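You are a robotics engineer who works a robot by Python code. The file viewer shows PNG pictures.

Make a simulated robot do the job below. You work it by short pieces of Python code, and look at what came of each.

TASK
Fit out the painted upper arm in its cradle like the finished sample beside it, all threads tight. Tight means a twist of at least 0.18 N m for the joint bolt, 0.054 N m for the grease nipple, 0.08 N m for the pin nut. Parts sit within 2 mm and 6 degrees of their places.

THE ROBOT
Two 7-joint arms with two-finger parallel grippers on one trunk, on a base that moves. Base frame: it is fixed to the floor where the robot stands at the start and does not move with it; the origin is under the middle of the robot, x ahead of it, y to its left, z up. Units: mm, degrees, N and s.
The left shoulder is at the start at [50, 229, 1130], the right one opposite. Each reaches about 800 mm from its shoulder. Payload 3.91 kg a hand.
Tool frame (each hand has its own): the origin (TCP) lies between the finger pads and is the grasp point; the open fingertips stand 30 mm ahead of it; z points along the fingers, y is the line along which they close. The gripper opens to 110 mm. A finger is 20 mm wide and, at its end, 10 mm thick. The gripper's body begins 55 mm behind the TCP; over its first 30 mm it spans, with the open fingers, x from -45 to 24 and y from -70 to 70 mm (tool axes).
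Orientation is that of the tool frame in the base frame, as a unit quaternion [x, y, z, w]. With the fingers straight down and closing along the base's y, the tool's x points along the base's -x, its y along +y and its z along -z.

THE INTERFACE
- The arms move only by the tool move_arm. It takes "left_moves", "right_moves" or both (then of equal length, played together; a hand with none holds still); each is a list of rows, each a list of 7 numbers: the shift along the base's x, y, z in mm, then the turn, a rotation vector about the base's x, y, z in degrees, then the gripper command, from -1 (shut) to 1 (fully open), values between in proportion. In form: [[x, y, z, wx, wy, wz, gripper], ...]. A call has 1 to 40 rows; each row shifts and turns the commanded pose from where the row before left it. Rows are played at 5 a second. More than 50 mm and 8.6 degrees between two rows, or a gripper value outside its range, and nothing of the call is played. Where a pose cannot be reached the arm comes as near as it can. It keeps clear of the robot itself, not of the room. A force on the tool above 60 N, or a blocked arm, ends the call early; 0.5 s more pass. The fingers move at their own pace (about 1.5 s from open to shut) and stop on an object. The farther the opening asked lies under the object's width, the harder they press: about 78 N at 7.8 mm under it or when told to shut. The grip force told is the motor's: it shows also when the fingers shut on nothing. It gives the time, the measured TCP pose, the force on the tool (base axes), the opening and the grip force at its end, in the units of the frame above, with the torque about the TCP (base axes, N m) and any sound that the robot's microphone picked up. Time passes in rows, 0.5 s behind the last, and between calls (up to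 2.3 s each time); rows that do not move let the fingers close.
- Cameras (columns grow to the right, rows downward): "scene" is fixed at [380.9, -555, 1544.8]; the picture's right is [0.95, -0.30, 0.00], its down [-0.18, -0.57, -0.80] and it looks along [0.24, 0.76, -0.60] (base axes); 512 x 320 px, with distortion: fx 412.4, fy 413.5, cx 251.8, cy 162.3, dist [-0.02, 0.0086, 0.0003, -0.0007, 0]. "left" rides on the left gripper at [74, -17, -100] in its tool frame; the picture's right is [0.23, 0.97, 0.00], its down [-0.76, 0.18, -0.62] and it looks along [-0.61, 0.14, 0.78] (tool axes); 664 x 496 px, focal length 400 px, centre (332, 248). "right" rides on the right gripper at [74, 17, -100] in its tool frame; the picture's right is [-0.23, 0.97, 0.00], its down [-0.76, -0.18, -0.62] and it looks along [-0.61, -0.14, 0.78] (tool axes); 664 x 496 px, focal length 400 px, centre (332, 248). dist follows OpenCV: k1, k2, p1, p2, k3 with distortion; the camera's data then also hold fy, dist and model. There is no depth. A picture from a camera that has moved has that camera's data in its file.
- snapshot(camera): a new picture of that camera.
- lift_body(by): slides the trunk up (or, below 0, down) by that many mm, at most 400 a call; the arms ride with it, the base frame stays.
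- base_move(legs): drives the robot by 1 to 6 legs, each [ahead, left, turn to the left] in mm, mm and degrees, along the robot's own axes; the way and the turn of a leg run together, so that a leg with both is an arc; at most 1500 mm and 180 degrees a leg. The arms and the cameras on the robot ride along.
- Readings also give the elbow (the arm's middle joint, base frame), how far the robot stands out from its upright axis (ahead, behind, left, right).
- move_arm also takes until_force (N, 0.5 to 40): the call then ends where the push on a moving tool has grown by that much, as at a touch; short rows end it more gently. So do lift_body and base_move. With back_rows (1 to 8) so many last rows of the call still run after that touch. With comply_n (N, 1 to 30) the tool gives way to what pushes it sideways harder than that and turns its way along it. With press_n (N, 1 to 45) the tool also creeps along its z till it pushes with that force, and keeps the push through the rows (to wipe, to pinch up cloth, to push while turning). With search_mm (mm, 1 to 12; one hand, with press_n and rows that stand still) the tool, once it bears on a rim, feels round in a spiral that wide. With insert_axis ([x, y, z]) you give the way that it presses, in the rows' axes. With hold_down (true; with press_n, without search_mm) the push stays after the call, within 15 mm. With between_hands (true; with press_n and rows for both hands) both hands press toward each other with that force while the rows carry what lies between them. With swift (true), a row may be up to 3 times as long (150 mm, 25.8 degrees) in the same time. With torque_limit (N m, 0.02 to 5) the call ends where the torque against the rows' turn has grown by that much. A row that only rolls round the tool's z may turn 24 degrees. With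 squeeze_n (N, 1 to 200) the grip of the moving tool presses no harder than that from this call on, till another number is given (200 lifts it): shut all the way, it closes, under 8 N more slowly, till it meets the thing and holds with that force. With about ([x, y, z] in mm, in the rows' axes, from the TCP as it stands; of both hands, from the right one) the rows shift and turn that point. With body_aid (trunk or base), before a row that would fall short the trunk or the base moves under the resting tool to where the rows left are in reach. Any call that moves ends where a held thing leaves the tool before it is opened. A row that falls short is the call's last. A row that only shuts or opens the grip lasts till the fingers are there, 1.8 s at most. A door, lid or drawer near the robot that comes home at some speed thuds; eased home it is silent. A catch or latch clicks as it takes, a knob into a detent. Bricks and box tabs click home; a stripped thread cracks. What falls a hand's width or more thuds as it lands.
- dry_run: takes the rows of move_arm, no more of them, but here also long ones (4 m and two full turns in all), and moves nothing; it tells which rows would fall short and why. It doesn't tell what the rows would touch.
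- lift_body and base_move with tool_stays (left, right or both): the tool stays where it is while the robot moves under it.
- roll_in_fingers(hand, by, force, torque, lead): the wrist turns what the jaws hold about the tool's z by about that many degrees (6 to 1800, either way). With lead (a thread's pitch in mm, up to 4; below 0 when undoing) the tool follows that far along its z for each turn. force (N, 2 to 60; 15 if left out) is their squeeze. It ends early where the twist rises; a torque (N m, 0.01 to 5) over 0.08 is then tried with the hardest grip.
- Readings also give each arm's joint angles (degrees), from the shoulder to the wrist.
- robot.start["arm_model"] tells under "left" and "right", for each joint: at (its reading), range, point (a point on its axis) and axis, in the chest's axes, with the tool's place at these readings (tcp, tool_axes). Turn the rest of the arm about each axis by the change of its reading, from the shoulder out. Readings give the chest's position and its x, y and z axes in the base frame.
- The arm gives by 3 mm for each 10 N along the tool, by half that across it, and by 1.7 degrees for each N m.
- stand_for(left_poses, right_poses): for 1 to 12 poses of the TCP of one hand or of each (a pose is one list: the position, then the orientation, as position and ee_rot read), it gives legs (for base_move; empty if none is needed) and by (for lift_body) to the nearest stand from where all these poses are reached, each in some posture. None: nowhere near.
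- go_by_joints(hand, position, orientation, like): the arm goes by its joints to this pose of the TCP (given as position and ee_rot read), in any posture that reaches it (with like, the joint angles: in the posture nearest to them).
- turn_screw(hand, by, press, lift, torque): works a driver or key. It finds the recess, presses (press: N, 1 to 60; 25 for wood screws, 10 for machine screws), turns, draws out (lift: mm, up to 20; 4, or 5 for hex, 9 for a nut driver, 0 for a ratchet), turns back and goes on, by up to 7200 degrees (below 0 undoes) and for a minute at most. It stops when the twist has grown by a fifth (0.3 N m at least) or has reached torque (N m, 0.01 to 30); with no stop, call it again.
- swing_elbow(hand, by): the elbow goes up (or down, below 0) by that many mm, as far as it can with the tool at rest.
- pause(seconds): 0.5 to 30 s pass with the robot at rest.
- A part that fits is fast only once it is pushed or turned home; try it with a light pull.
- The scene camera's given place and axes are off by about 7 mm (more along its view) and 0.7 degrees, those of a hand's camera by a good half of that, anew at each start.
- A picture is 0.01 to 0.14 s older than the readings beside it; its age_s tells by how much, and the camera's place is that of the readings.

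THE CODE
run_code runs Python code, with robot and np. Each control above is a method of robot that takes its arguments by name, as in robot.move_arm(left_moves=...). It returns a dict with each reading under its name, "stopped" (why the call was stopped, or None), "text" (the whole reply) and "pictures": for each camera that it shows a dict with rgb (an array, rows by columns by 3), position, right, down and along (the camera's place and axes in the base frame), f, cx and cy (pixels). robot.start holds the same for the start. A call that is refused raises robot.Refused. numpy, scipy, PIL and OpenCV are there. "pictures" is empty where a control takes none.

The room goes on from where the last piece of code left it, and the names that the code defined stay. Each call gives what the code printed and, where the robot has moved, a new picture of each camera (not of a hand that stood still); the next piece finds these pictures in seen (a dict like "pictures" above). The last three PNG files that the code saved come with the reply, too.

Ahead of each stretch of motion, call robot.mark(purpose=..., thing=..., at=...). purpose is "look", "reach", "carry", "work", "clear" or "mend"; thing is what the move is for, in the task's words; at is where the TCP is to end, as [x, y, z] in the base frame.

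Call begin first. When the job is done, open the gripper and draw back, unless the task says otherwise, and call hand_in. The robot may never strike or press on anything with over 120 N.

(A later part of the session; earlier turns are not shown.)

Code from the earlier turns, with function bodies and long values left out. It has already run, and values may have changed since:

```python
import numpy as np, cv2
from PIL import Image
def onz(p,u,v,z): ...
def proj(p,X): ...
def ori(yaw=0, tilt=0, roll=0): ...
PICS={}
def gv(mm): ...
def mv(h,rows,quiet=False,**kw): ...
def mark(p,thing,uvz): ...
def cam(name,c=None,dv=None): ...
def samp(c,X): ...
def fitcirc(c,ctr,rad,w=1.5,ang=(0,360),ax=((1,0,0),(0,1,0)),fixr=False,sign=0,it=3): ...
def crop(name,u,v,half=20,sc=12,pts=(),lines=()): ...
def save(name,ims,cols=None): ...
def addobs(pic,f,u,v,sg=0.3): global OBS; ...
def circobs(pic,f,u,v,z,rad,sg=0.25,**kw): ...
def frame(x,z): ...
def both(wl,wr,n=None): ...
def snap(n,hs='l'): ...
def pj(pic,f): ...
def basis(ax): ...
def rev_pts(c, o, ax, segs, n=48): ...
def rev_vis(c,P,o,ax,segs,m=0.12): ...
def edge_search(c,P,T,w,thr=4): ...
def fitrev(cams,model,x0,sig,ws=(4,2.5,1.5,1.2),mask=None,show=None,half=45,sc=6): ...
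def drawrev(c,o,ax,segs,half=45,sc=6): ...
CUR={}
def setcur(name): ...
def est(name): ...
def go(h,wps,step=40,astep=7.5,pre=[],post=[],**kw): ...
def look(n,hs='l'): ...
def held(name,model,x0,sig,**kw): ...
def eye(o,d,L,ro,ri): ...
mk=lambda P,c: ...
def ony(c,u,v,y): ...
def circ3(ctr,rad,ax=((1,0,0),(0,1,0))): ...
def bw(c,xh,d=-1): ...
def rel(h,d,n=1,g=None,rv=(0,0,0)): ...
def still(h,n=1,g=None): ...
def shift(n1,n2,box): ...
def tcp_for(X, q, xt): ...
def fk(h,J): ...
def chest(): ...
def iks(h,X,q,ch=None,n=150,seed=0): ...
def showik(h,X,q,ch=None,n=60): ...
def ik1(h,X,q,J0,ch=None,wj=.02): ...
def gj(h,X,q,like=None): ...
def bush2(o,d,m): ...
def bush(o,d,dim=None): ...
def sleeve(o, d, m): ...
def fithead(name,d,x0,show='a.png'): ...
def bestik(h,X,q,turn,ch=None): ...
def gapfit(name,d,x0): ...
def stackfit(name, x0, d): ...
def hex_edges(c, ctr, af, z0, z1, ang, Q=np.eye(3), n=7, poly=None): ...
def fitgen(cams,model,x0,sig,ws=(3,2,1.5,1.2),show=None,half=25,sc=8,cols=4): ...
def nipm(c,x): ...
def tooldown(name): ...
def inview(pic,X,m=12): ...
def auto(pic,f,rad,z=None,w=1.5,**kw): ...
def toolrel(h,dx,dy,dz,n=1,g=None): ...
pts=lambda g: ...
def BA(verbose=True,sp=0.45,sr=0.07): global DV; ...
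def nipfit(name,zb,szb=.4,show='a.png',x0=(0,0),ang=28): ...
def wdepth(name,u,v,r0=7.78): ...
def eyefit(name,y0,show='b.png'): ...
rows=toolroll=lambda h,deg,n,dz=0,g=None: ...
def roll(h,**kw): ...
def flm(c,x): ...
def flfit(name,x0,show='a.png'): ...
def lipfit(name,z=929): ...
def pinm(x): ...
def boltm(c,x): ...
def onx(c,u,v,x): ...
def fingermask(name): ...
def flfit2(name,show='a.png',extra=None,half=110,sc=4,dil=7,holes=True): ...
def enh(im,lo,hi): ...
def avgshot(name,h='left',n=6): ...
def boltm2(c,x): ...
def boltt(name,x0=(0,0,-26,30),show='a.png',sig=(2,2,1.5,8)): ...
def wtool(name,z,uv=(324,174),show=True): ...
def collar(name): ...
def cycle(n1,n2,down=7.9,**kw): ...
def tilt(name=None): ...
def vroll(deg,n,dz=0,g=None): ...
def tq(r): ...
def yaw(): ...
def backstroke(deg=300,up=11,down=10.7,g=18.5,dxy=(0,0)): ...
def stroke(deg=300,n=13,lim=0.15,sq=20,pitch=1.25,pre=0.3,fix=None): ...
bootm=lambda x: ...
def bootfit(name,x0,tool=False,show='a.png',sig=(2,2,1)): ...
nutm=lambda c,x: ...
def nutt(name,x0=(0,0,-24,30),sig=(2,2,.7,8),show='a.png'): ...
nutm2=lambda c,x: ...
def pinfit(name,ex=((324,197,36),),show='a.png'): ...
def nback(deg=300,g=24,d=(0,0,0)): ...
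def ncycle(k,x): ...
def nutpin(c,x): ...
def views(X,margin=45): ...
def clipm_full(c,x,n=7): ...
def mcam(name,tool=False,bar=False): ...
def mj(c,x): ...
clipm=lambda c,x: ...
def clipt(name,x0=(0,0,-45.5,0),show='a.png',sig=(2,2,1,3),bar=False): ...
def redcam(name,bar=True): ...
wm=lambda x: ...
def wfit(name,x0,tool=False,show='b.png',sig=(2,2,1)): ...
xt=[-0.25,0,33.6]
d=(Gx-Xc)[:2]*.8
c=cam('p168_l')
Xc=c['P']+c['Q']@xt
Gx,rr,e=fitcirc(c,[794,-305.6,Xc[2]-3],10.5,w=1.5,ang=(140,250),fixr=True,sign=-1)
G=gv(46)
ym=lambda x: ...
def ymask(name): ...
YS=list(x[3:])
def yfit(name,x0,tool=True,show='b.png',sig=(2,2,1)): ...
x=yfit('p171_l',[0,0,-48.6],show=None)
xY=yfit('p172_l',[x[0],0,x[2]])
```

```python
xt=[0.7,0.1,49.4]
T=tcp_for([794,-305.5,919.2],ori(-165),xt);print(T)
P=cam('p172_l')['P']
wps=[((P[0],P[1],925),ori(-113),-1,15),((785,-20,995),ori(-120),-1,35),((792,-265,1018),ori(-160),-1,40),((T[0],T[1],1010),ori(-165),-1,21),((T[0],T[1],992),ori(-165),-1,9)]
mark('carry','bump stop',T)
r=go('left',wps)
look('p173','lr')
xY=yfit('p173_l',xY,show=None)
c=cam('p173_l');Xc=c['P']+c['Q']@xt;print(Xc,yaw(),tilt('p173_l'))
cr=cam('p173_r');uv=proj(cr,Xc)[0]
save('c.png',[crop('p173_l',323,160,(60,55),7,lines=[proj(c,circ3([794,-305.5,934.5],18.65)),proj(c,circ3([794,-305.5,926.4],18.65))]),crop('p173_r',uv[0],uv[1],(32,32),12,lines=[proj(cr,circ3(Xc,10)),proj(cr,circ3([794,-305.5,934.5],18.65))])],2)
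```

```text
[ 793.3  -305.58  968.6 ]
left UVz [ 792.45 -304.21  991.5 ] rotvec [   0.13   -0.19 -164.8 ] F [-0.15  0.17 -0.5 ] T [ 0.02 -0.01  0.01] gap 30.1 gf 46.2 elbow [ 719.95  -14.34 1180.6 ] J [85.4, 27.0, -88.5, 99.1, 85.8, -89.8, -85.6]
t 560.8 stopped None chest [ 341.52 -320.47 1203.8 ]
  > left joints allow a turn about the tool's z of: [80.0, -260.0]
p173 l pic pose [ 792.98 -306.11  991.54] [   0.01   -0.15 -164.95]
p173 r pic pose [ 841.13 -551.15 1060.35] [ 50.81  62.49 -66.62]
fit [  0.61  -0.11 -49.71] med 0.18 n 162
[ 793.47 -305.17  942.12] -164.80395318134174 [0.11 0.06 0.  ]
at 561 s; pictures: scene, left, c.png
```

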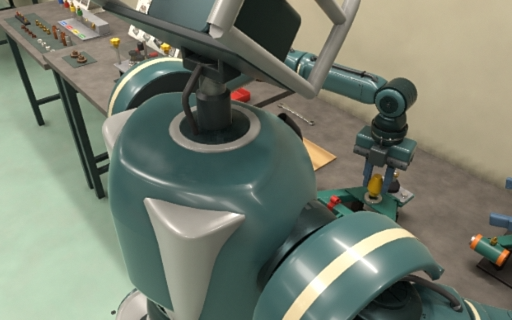

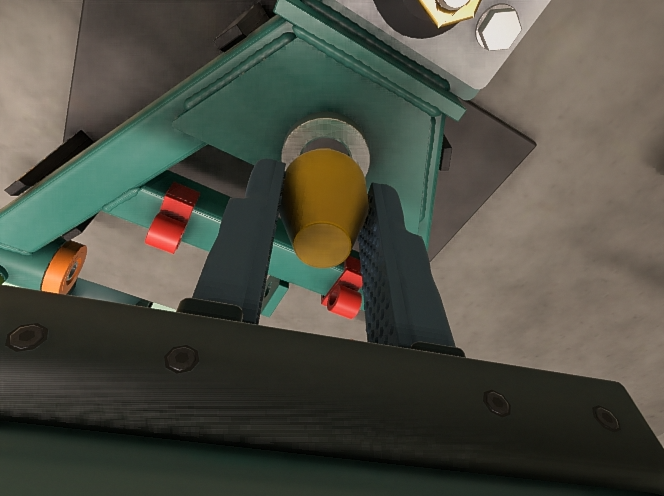

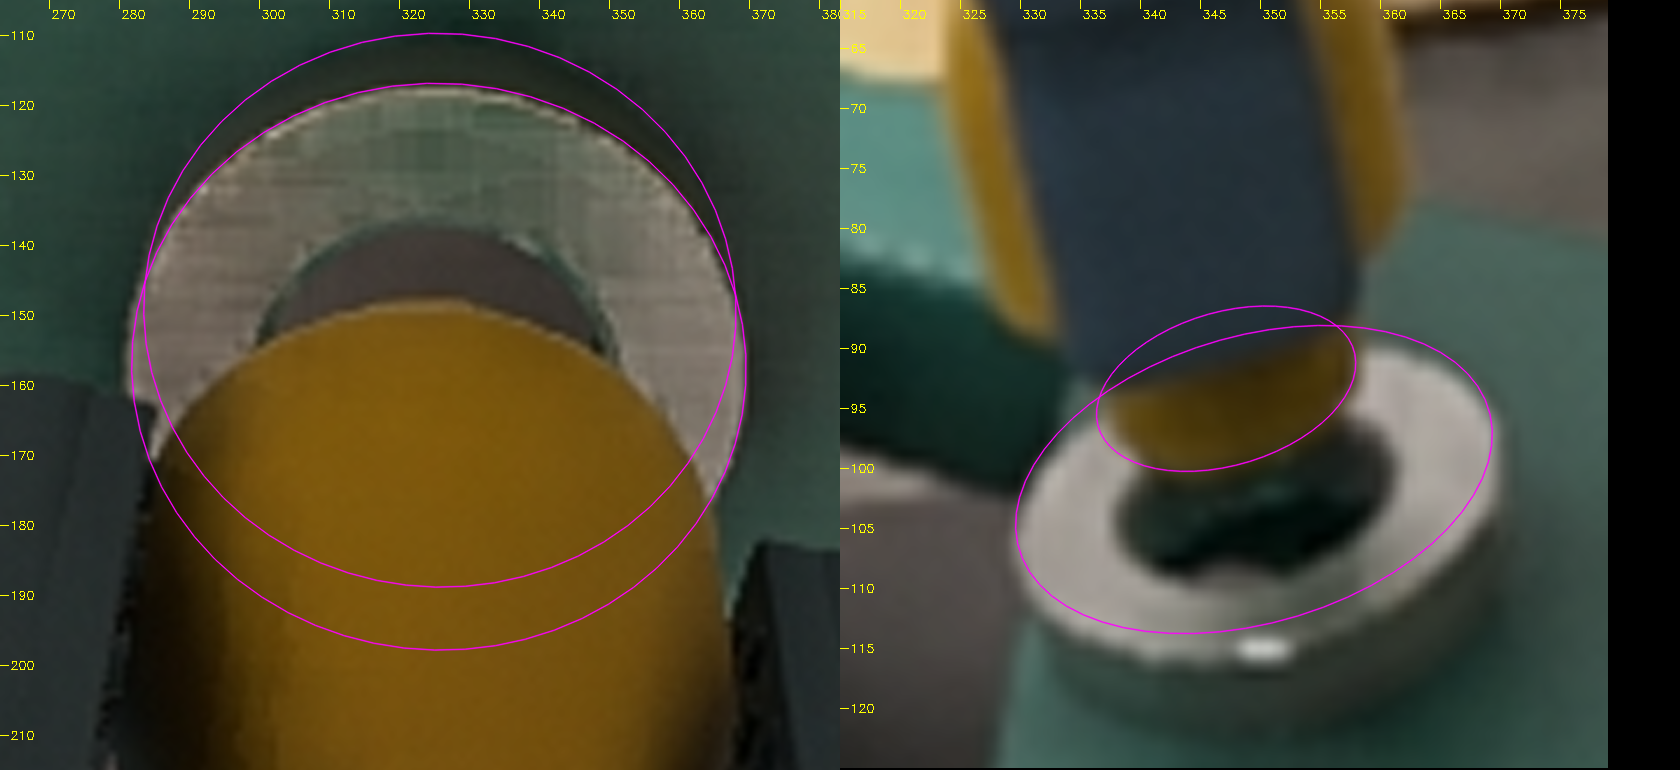

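```python
mark('work','bump stop',(793.3,-305.3,968.5))
CUR.clear()
r=mv('left',rel('left',(0.25,0,-4),1)+rel('left',(0,0,-21),17),until_force=4)
look('p174','lr')
c=cam('p174_l');Xc=c['P']+c['Q']@xt;print(Xc,yaw(),tilt('p174_l'))
xY=yfit('p174_l',xY,show=None)
save('c.png',[crop('p174_l',323,180,(60,55),7),crop('p174_r',349,102,(32,32),12)],2)
```

```text
left UVz [ 792.42 -305.06  974.1 ] rotvec [   0.1    -0.36 -164.8 ] F [-0.63 -0.5   0.1 ] T [-0.    0.02  0.03] gap 30.1 gf 45.9 elbow [ 719.28  -10.4  1176.8 ] J [85.3, 27.0, -90.8, 98.9, 85.4, -87.5, -85.6]
t 564.3 stopped stopped in row 15 (left hand): the force on the tool changed by as much as was asked; the commanded pose now lies on the row's line, as far along as the tool got chest [ 341.15 -319.24 1202.  ]
  > left joints allow a turn about the tool's z of: [80.0, -260.0]
  > stopped in row 15 (left hand): the force on the tool changed by as much as was asked; the commanded pose now lies on the row's line, as far along as the tool got
p174 l pic pose [ 792.39 -305.89  973.58] [   0.02   -0.29 -164.86]
p174 r pic pose [ 841.02 -551.11 1060.26] [ 50.81  62.5  -66.63]
[ 793.17 -305.57  924.44] -164.80396580851033 [0.22 0.07 0.  ]
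fit [  0.73  -0.07 -49.49] med 0.17 n 157
at 564 s; pictures: scene, left, c.png
```

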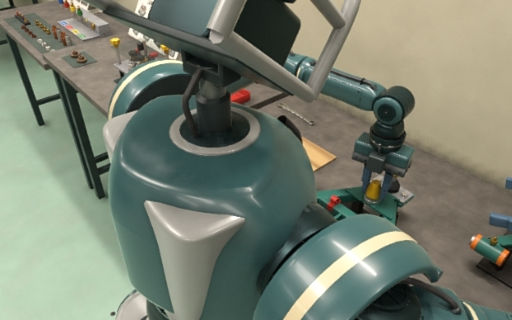

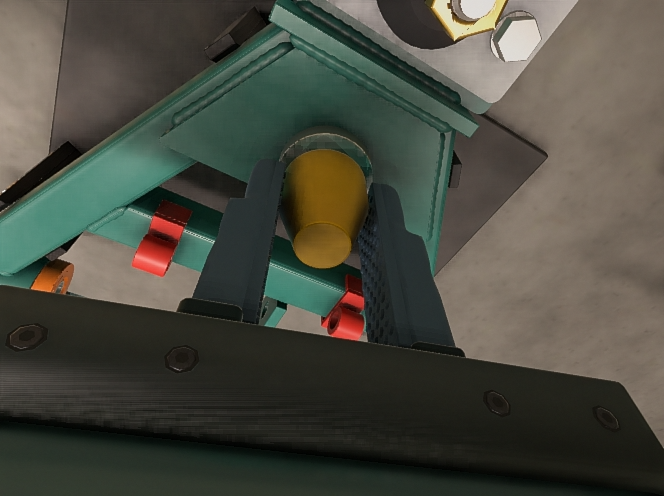

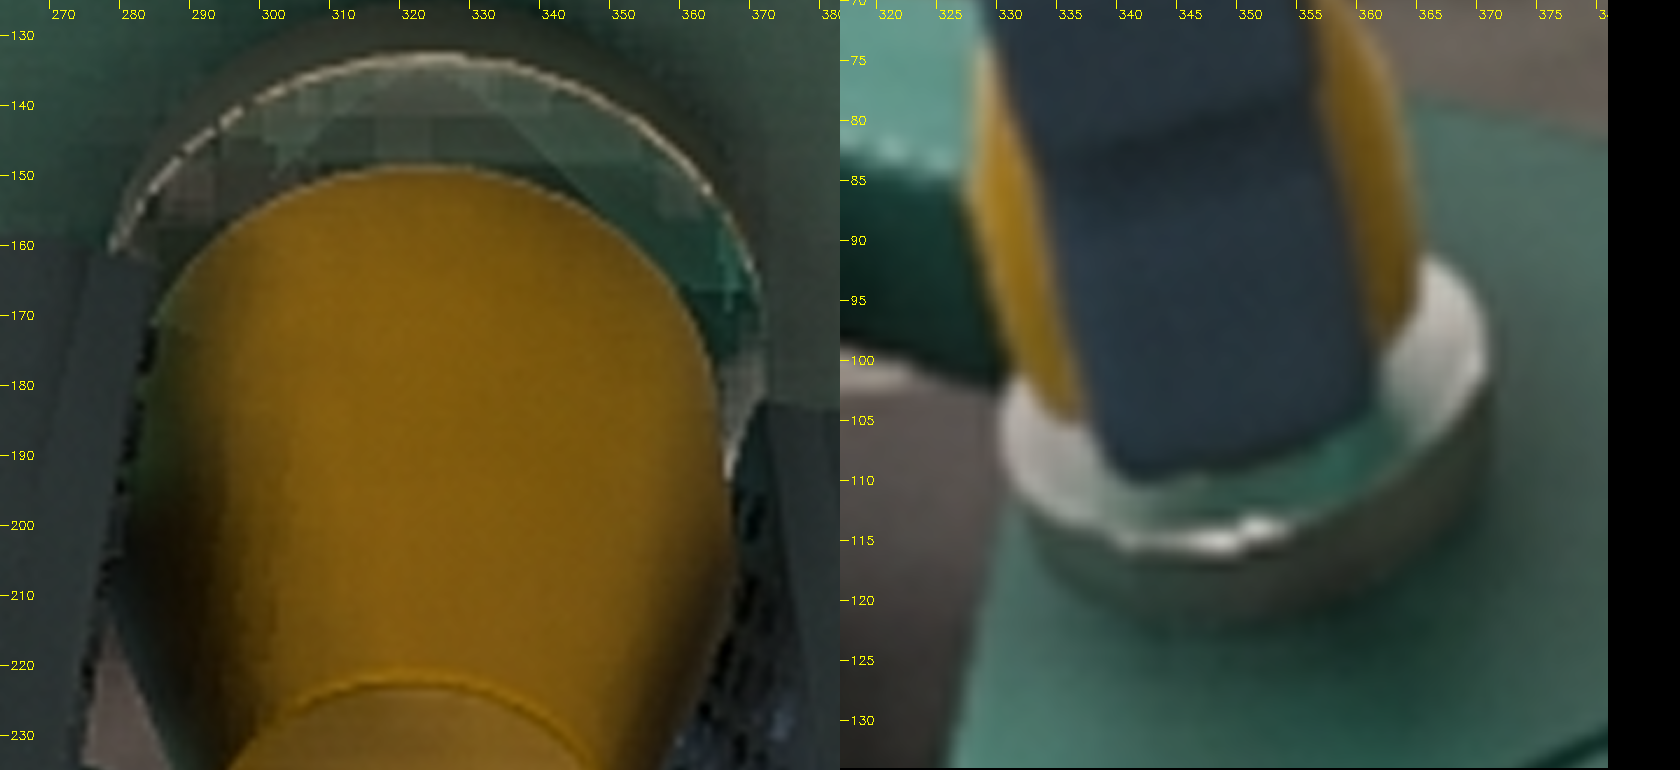

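```python
for n in ('p169_l','p173_l','p174_l'):
    c=cam(n)
    X,rr,e=fitcirc(c,[794,-305.4,934.4],18.65,w=2,ang=(-60,80));X2,r2,e2=fitcirc(c,X,rr,w=.6,ang=(-60,80),fixr=False)
    xs=[fitgen([redcam(n)],clipm,[723.3,V,911.4,0],[2,2,.1,1],ws=(5,3,2,1.5))[:2] for V in (-256,)]
    b=fitcirc(c,[868,-340.8,919.2],7.9,w=2,ang=(120,240),fixr=True)[0]
    print(n,'washer',X2,r2,'bolt washer',b,'peg',c['P']+c['Q']@xt)
```

```text
fit [ 724.63 -256.59  911.38   -1.07] med 0.37 n 127
p169_l washer [ 793.1  -306.45  934.4 ] 18.718396688291914 bolt washer [ 867.68 -342.38  919.2 ] peg [ 793.51 -305.52  946.68]
fit [ 721.45 -255.71  911.44   -0.41] med 0.32 n 151
p173_l washer [ 793.59 -305.49  934.4 ] 18.752926068796942 bolt washer [ 868.26 -341.29  919.2 ] peg [ 793.47 -305.17  942.12]
fit [ 721.97 -256.34  911.43   -1.54] med 0.28 n 149
p174_l washer [ 794.41 -305.26  934.4 ] 18.478711047990206 bolt washer [ 868.08 -341.66  919.2 ] peg [ 793.17 -305.57  924.44]
at 564 s; pictures: none, as the robot has not moved
```

```python
CUR.clear()
r=mv('left',rel('left',(0.4,0.1,-0.5),1)+rel('left',(0,0,-14),17),until_force=18)
look('p175','lr')
c=cam('p175_l');Xc=c['P']+c['Q']@xt;print(Xc,yaw(),tilt('p175_l'))
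xY=yfit('p175_l',xY,show=None)
save('c.png',[crop('p175_l',323,180,(60,55),7),crop('p175_r',349,102,(32,32),12)],2)
```

```text
left UVz [ 792.63 -304.82  967.6 ] rotvec [  -0.03   -0.16 -164.91] F [-3.05 -0.6  16.1 ] T [ 0.16  0.18 -0.07] gap 30.1 gf 46.0 elbow [ 716.4  -17.  1174.9] J [84.6, 26.7, -91.0, 98.4, 84.7, -87.2, -85.9]
t 568.0 stopped None chest [ 339.83 -320.65 1201.1 ]
  > left joints allow a turn about the tool's z of: [80.0, -260.0]
  > heard: snap
p175 l pic pose [ 792.72 -305.67  968.18] [   0.05   -0.05 -164.93]
p175 r pic pose [ 839.09 -549.71 1061.21] [ 50.79  62.57 -66.71]
[ 793.39 -305.22  918.49] -164.9126958837449 [0.07 0.01 0.  ]
fit [  0.64  -0.12 -49.5 ] med 0.18 n 163
at 568 s; pictures: scene, left, c.png
```

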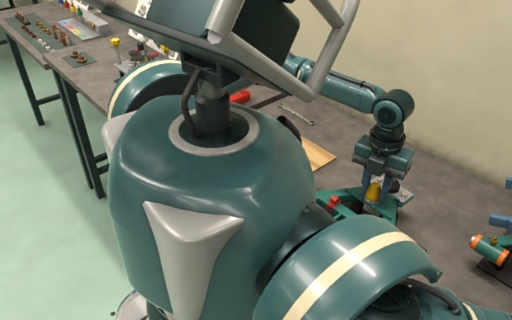

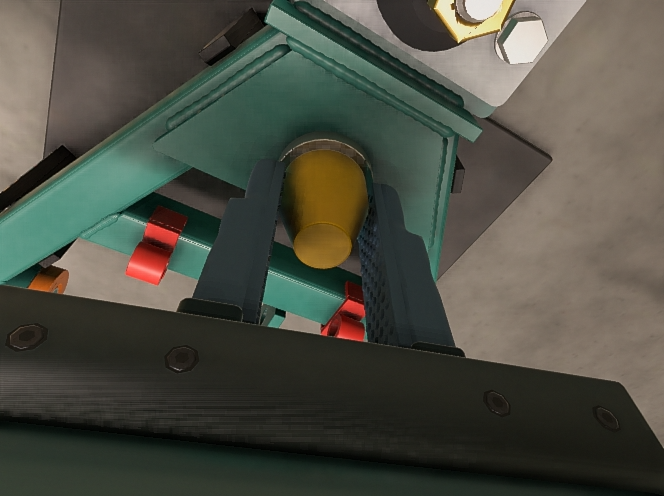

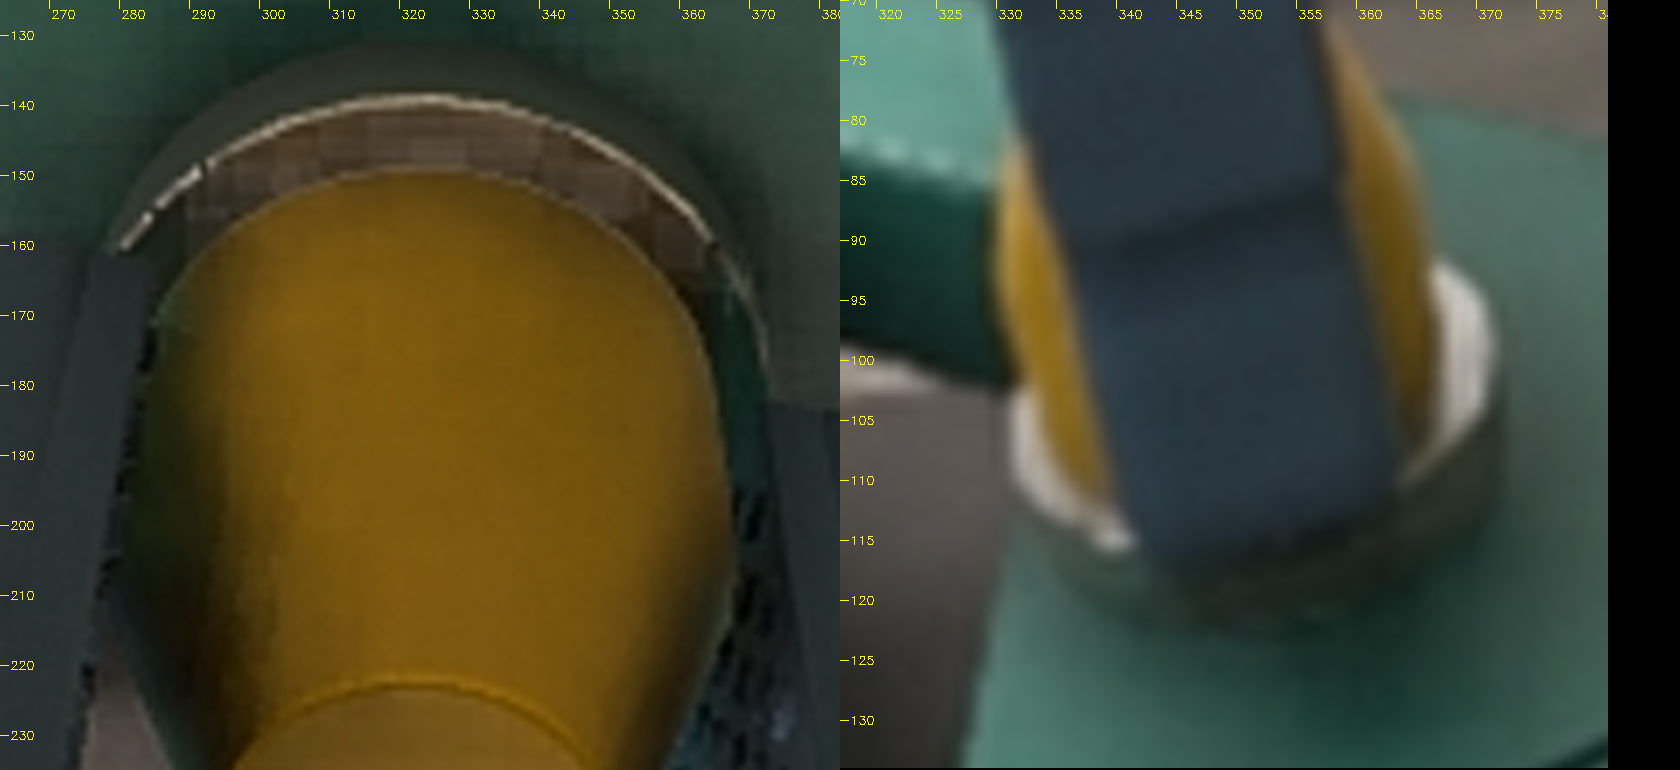

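```python
CUR.clear()
r=mv('left',rel('left',(0,0,9.8),4)+still('left',2))
```

```text
left UVz [ 792.72 -304.86  967.6 ] rotvec [  -0.2    -0.13 -164.91] F [-2.81 -1.88 -3.6 ] T [ 0.02  0.01 -0.03] gap 30.1 gf 46.5 elbow [ 717.63  -14.48 1175.8 ] J [84.6, 26.7, -90.9, 98.6, 84.8, -87.3, -85.8]
t 569.4 stopped None chest [ 342.13 -319.21 1200.6 ]
  > left_mean force: [-2.49, -1.8, -3.54]
  > right_mean force: [-0.41, 0.32, 0.25]
  > left joints allow a turn about the tool's z of: [80.0, -260.0]
at 569 s; pictures: scene
```

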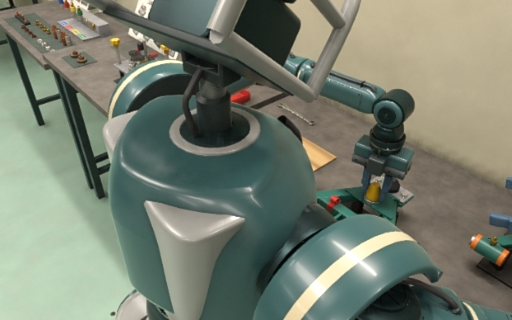

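```python
mark('clear','bump stop',(793,-305,1110))
G=gv(48);CUR.clear()
rows=rel('left',(0,0,-1.5),1,G)+still('left',1,G)+rel('left',(0,0,10),1,G)+rel('left',(0,0,30),1,gv(70))+rel('left',(0,0,104),3,1.0)
print(robot.dry_run(left_moves=rows)['text'])
r=mv('left',rows)
look('p176','lr')
save('b.png',cv2.resize(PICS['p176_l']['rgb'],None,fx=2.5,fy=2.5,interpolation=cv2.INTER_CUBIC))
save('c.png',cv2.resize(PICS['p176_r']['rgb'][:300,170:520],None,fx=4,fy=4,interpolation=cv2.INTER_CUBIC))
```

```text
every row is in reach
left UVz [ 791.72 -303.59 1113.7 ] rotvec [   0.13   -0.2  -164.91] F [ 0.3  0.2 -1.2] T [ 0.01  0.02 -0.01] gap 110.2 gf 0.1 elbow [ 717.6   -16.41 1243.7 ] J [98.0, 26.0, -81.6, 96.5, 98.6, -100.7, -85.9]
t 571.3 stopped None chest [ 342.12 -318.99 1200.3 ]
  > left joints allow a turn about the tool's z of: [80.0, -260.0]
p176 l pic pose [ 791.39 -304.8  1112.87] [   0.01   -0.23 -164.95]
p176 r pic pose [ 839.7  -549.94 1060.9 ] [ 50.67  62.61 -66.51]
at 571 s; pictures: scene, left, b.png, c.png
```

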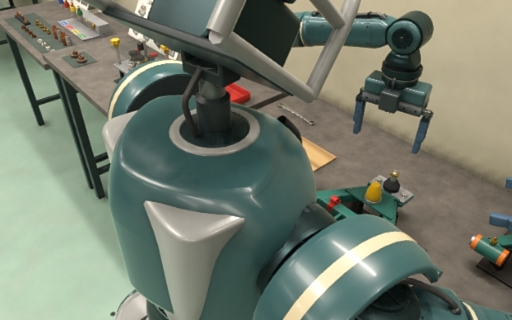

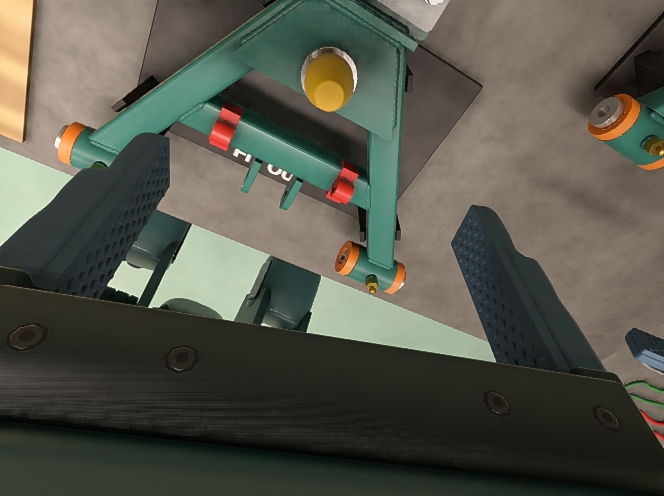

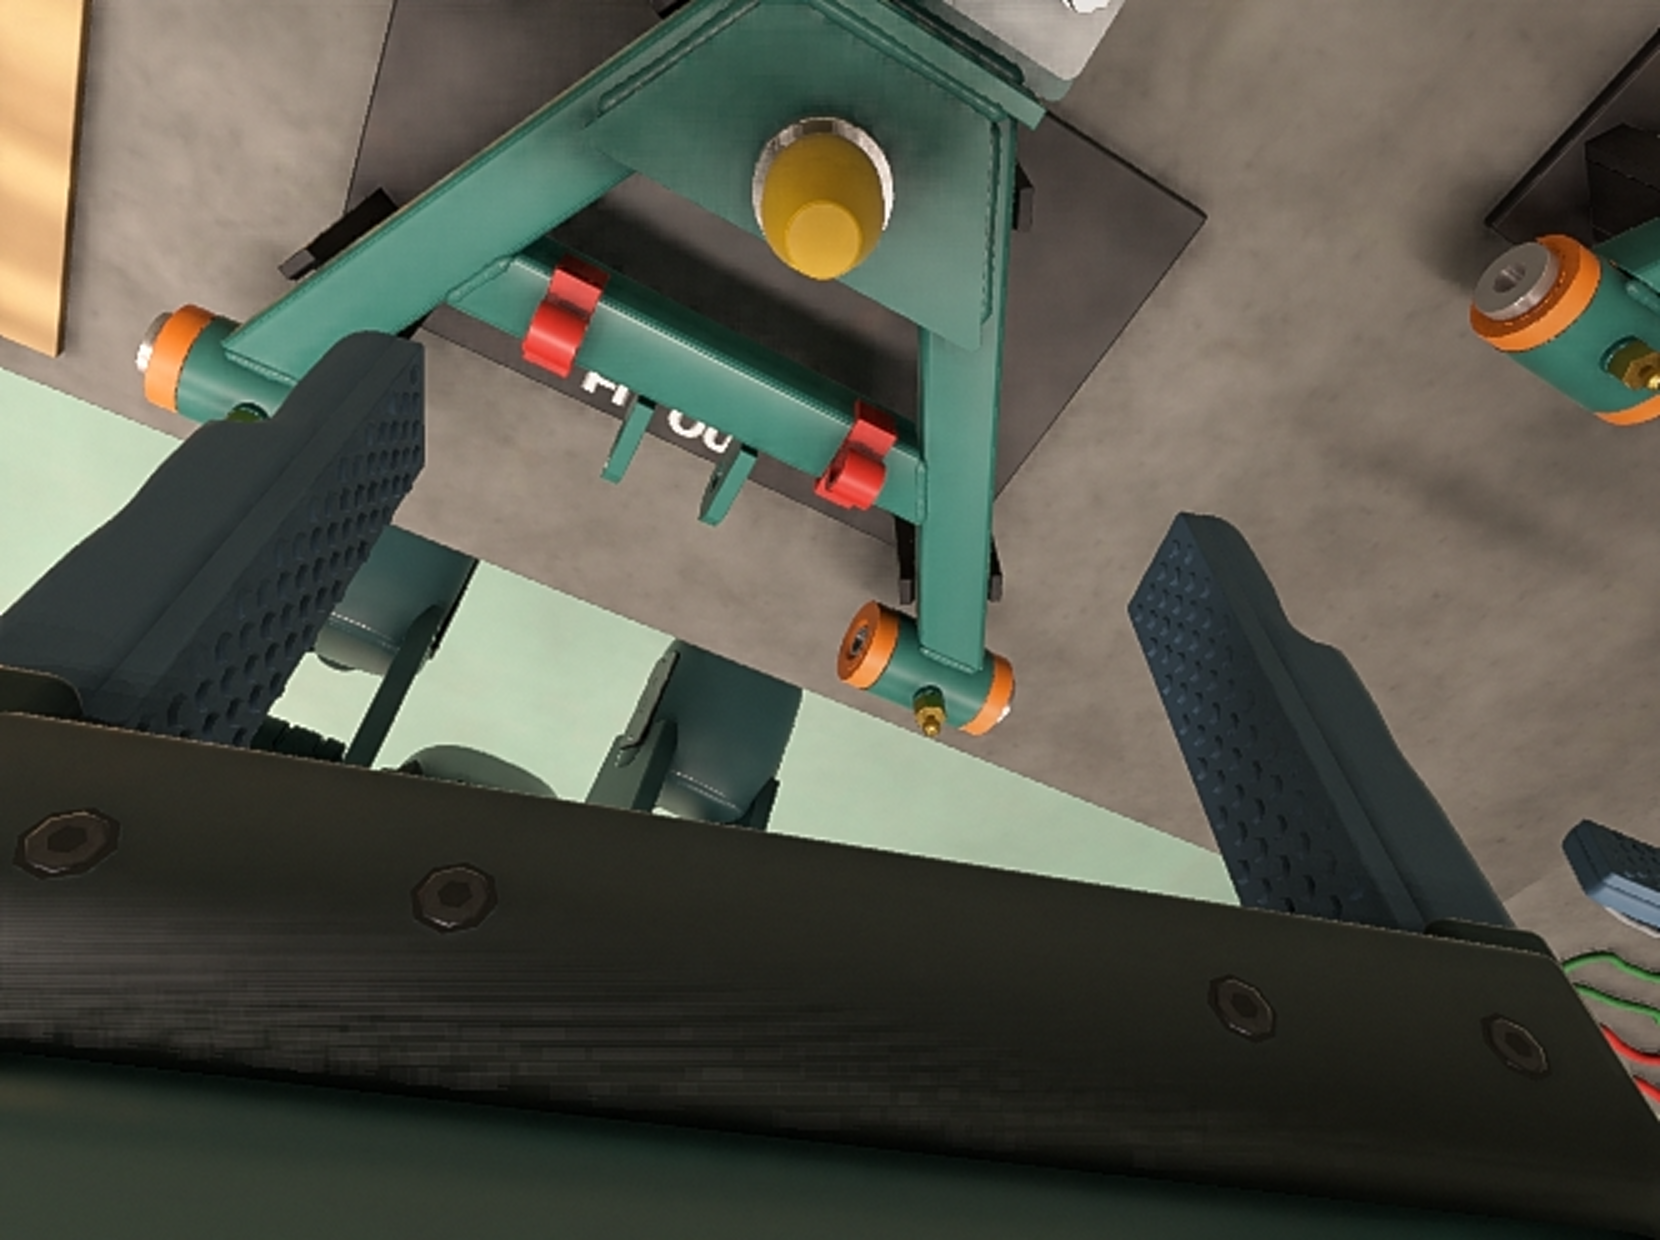

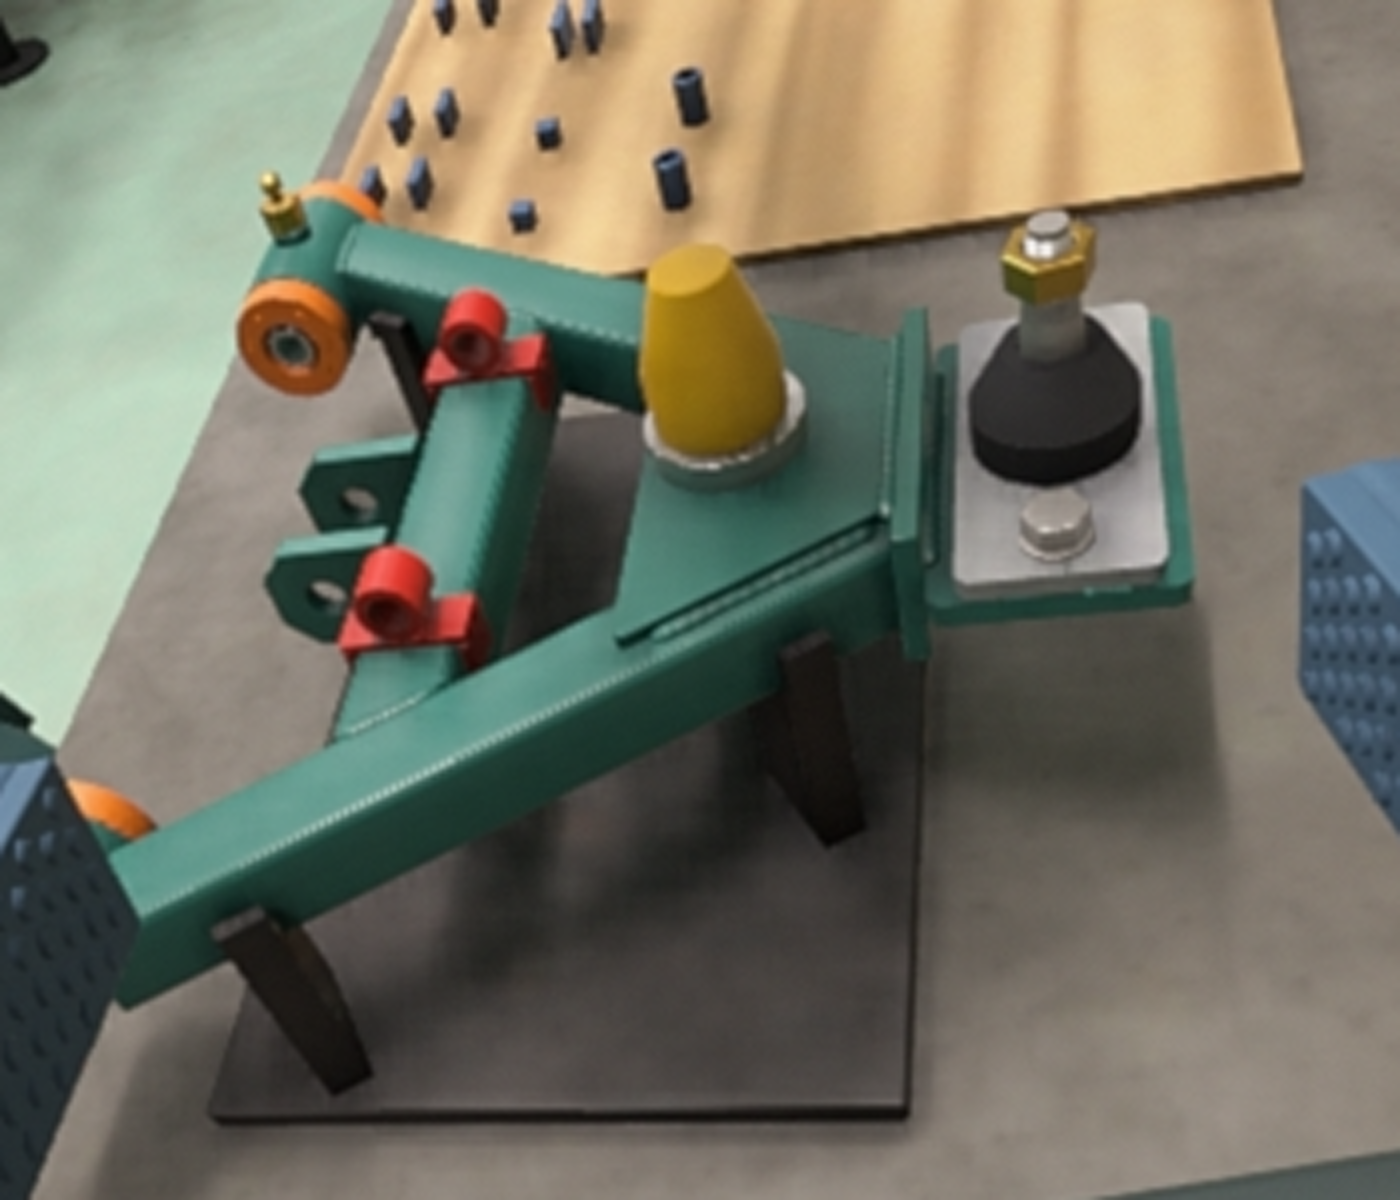

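```python
ims=[]
for n,x0,d in (('p176_l',[648,-147,908,4.7],1),('p176_l',[648,-465,908,4.7],-1),('p157_l',[648,-147,908,4.7],1),('p161_l',[648,-465,908,4.7],-1)):
    c=cam(n);uv=proj(c,np.array(x0[:3])-[0,d*10,0])[0];ims.append(crop(n,uv[0],uv[1],45,5))
ims+= [crop('p176_l',620,120,45,5),crop('s1_r',135,78,45,5),crop('s1_r',195,62,45,5),crop('p176_r',243,80,15,15)]
save('b.png',ims,4)
for V in (-256,-356): fitgen([redcam('p176_l')],clipm,[723.3,V,911.4,0],[2,2,.1,2],ws=(4,3,2,1.5))
yf=fitrev([cam('p176_l')],lambda x:ym(list(x)+YS),[793.5,-305.5,919],[2,2,.1],ws=(4,3,2,1.5))
save('c.png',[PICS['p1_l']['rgb'],PICS['p170_l']['rgb'],PICS['p158_l']['rgb'],PICS['p151_l']['rgb']],2)
```

```text
fit [ 721.57 -256.17  911.41   -0.67] med 0.25 n 166
fit [ 722.16 -356.19  911.41    0.07] med 0.23 n 152
fit [ 792.87 -305.76  918.97] med 0.21 n 203
at 571 s; pictures: b.png, c.png
```

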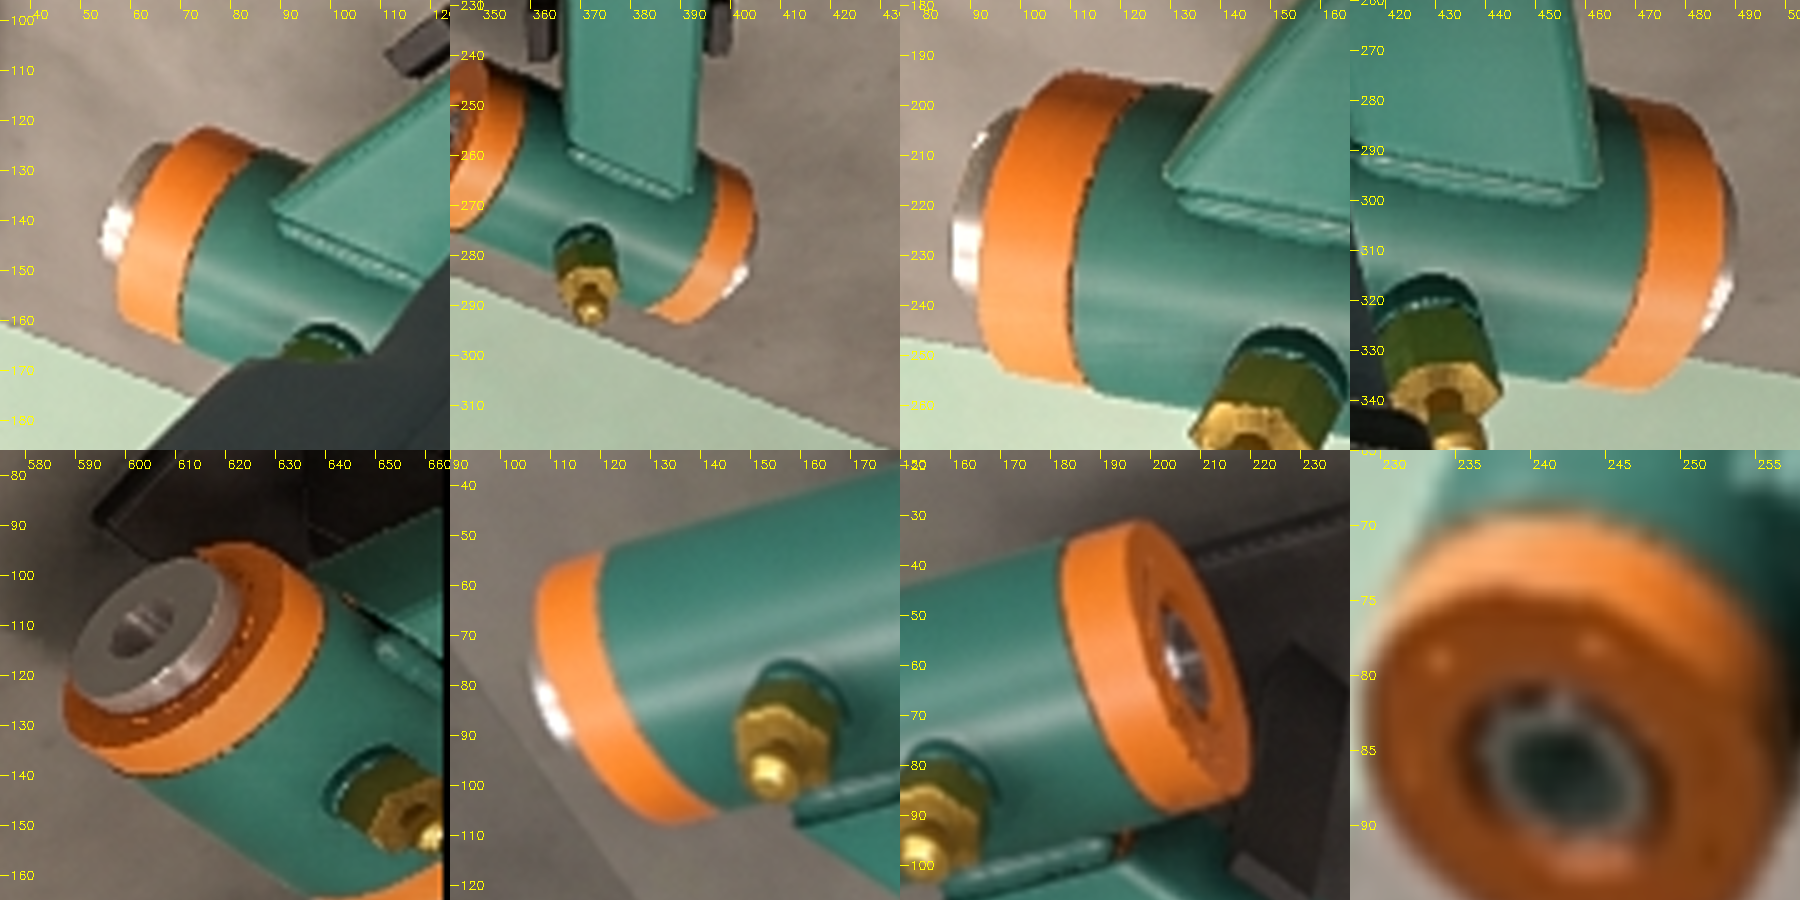

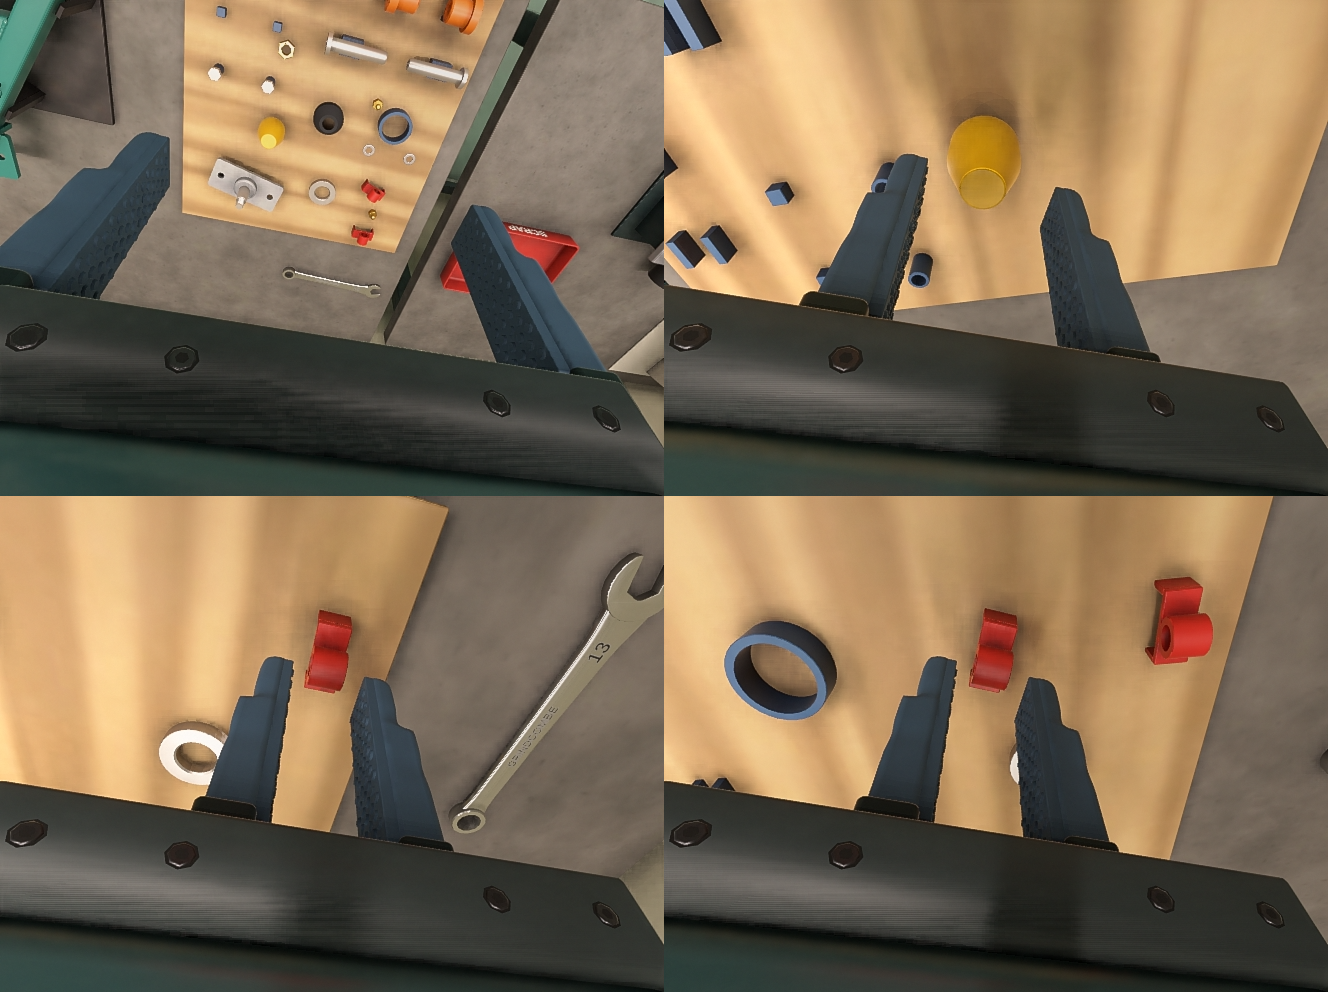

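```python
ims=[]
for n,x0,d in (('p176_l',[647,-147.5,909,4.7],1),('p176_l',[647,-464.5,909,4.7],-1),('p157_l',[648,-147,909,4.7],1),('p161_l',[648,-465,909,4.7],-1)):
    x=stackfit(n,x0,d);ims.append(cv2.resize(np.array(Image.open('b.png').convert('RGB')),(480,480)))
save('b.png',ims,4)
```

```text
fit [ 644.92 -147.09  909.1     2.01] med 0.27 n 79
fit [ 647.15 -463.17  909.08    5.09] med 0.18 n 113
fit [ 647.39 -147.35  909.87    2.61] med 0.18 n 85
fit [ 648.41 -463.05  909.66    5.18] med 0.18 n 103
at 571 s; pictures: b.png
```

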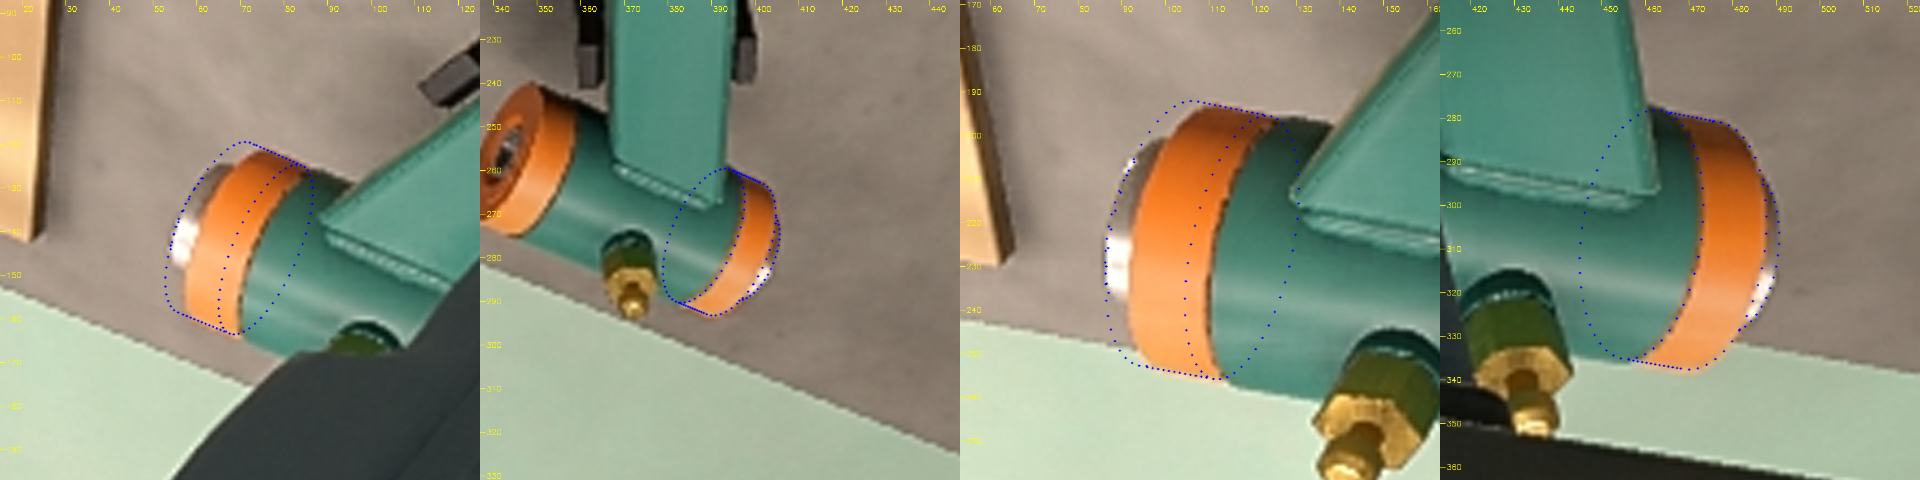

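```python
ims=[]
for n,x0,d in (('p176_l',[646,-150,909,5],1),('p157_l',[648,-149.8,909.5,5],1)):
    x=stackfit(n,x0,d);ims.append(cv2.resize(np.array(Image.open('b.png').convert('RGB')),(560,560)))
c=cam('p176_l');X=onz(c,604,112,909.3);print(X)
x=stackfit('p176_l',[X[0],X[1]-4.9,909.3,4.9],1);ims.append(cv2.resize(np.array(Image.open('b.png').convert('RGB')),(560,560)))
save('b.png',ims,3)
```

```text
fit [ 645.19 -150.21  909.12    5.07] med 0.18 n 118
fit [ 647.21 -149.54  909.62    4.95] med 0.2 n 113
[ 866.96 -505.51  909.3 ]
fit [ 867.42 -510.14  909.44    5.79] med 0.18 n 189
at 571 s; pictures: b.png
```

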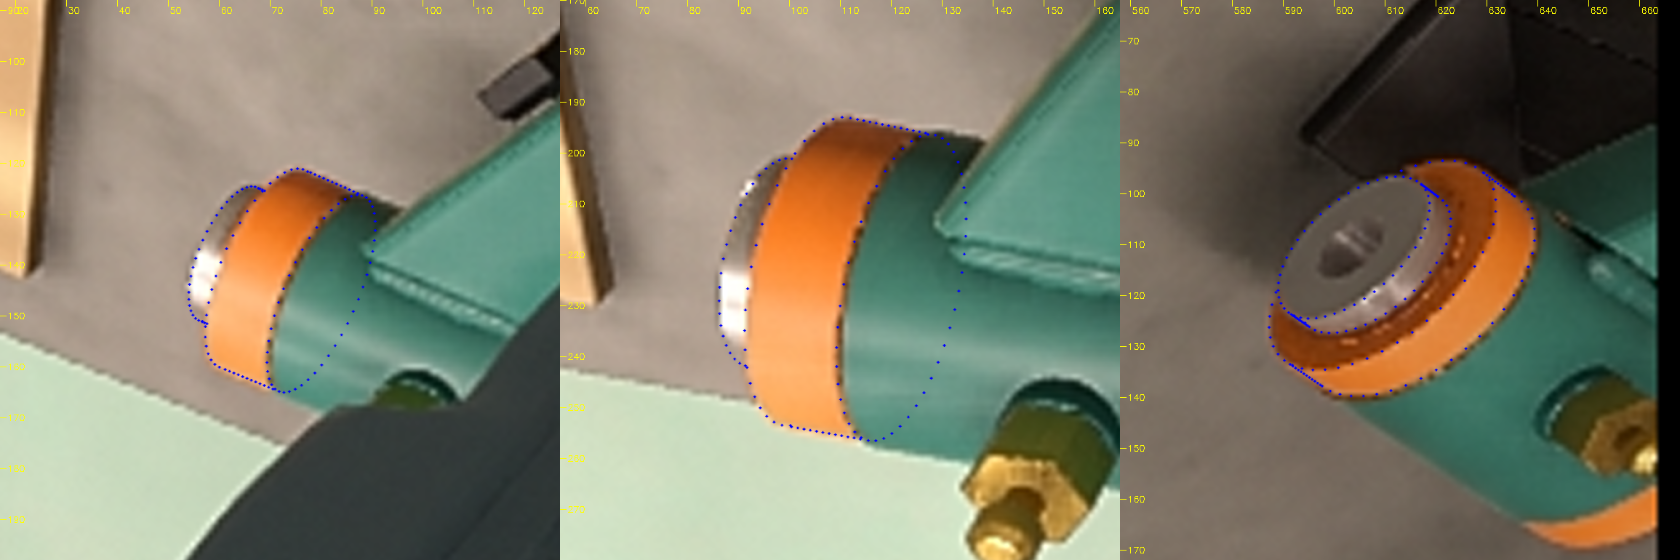

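Request:
hand_in()

```text
Handed in.
```

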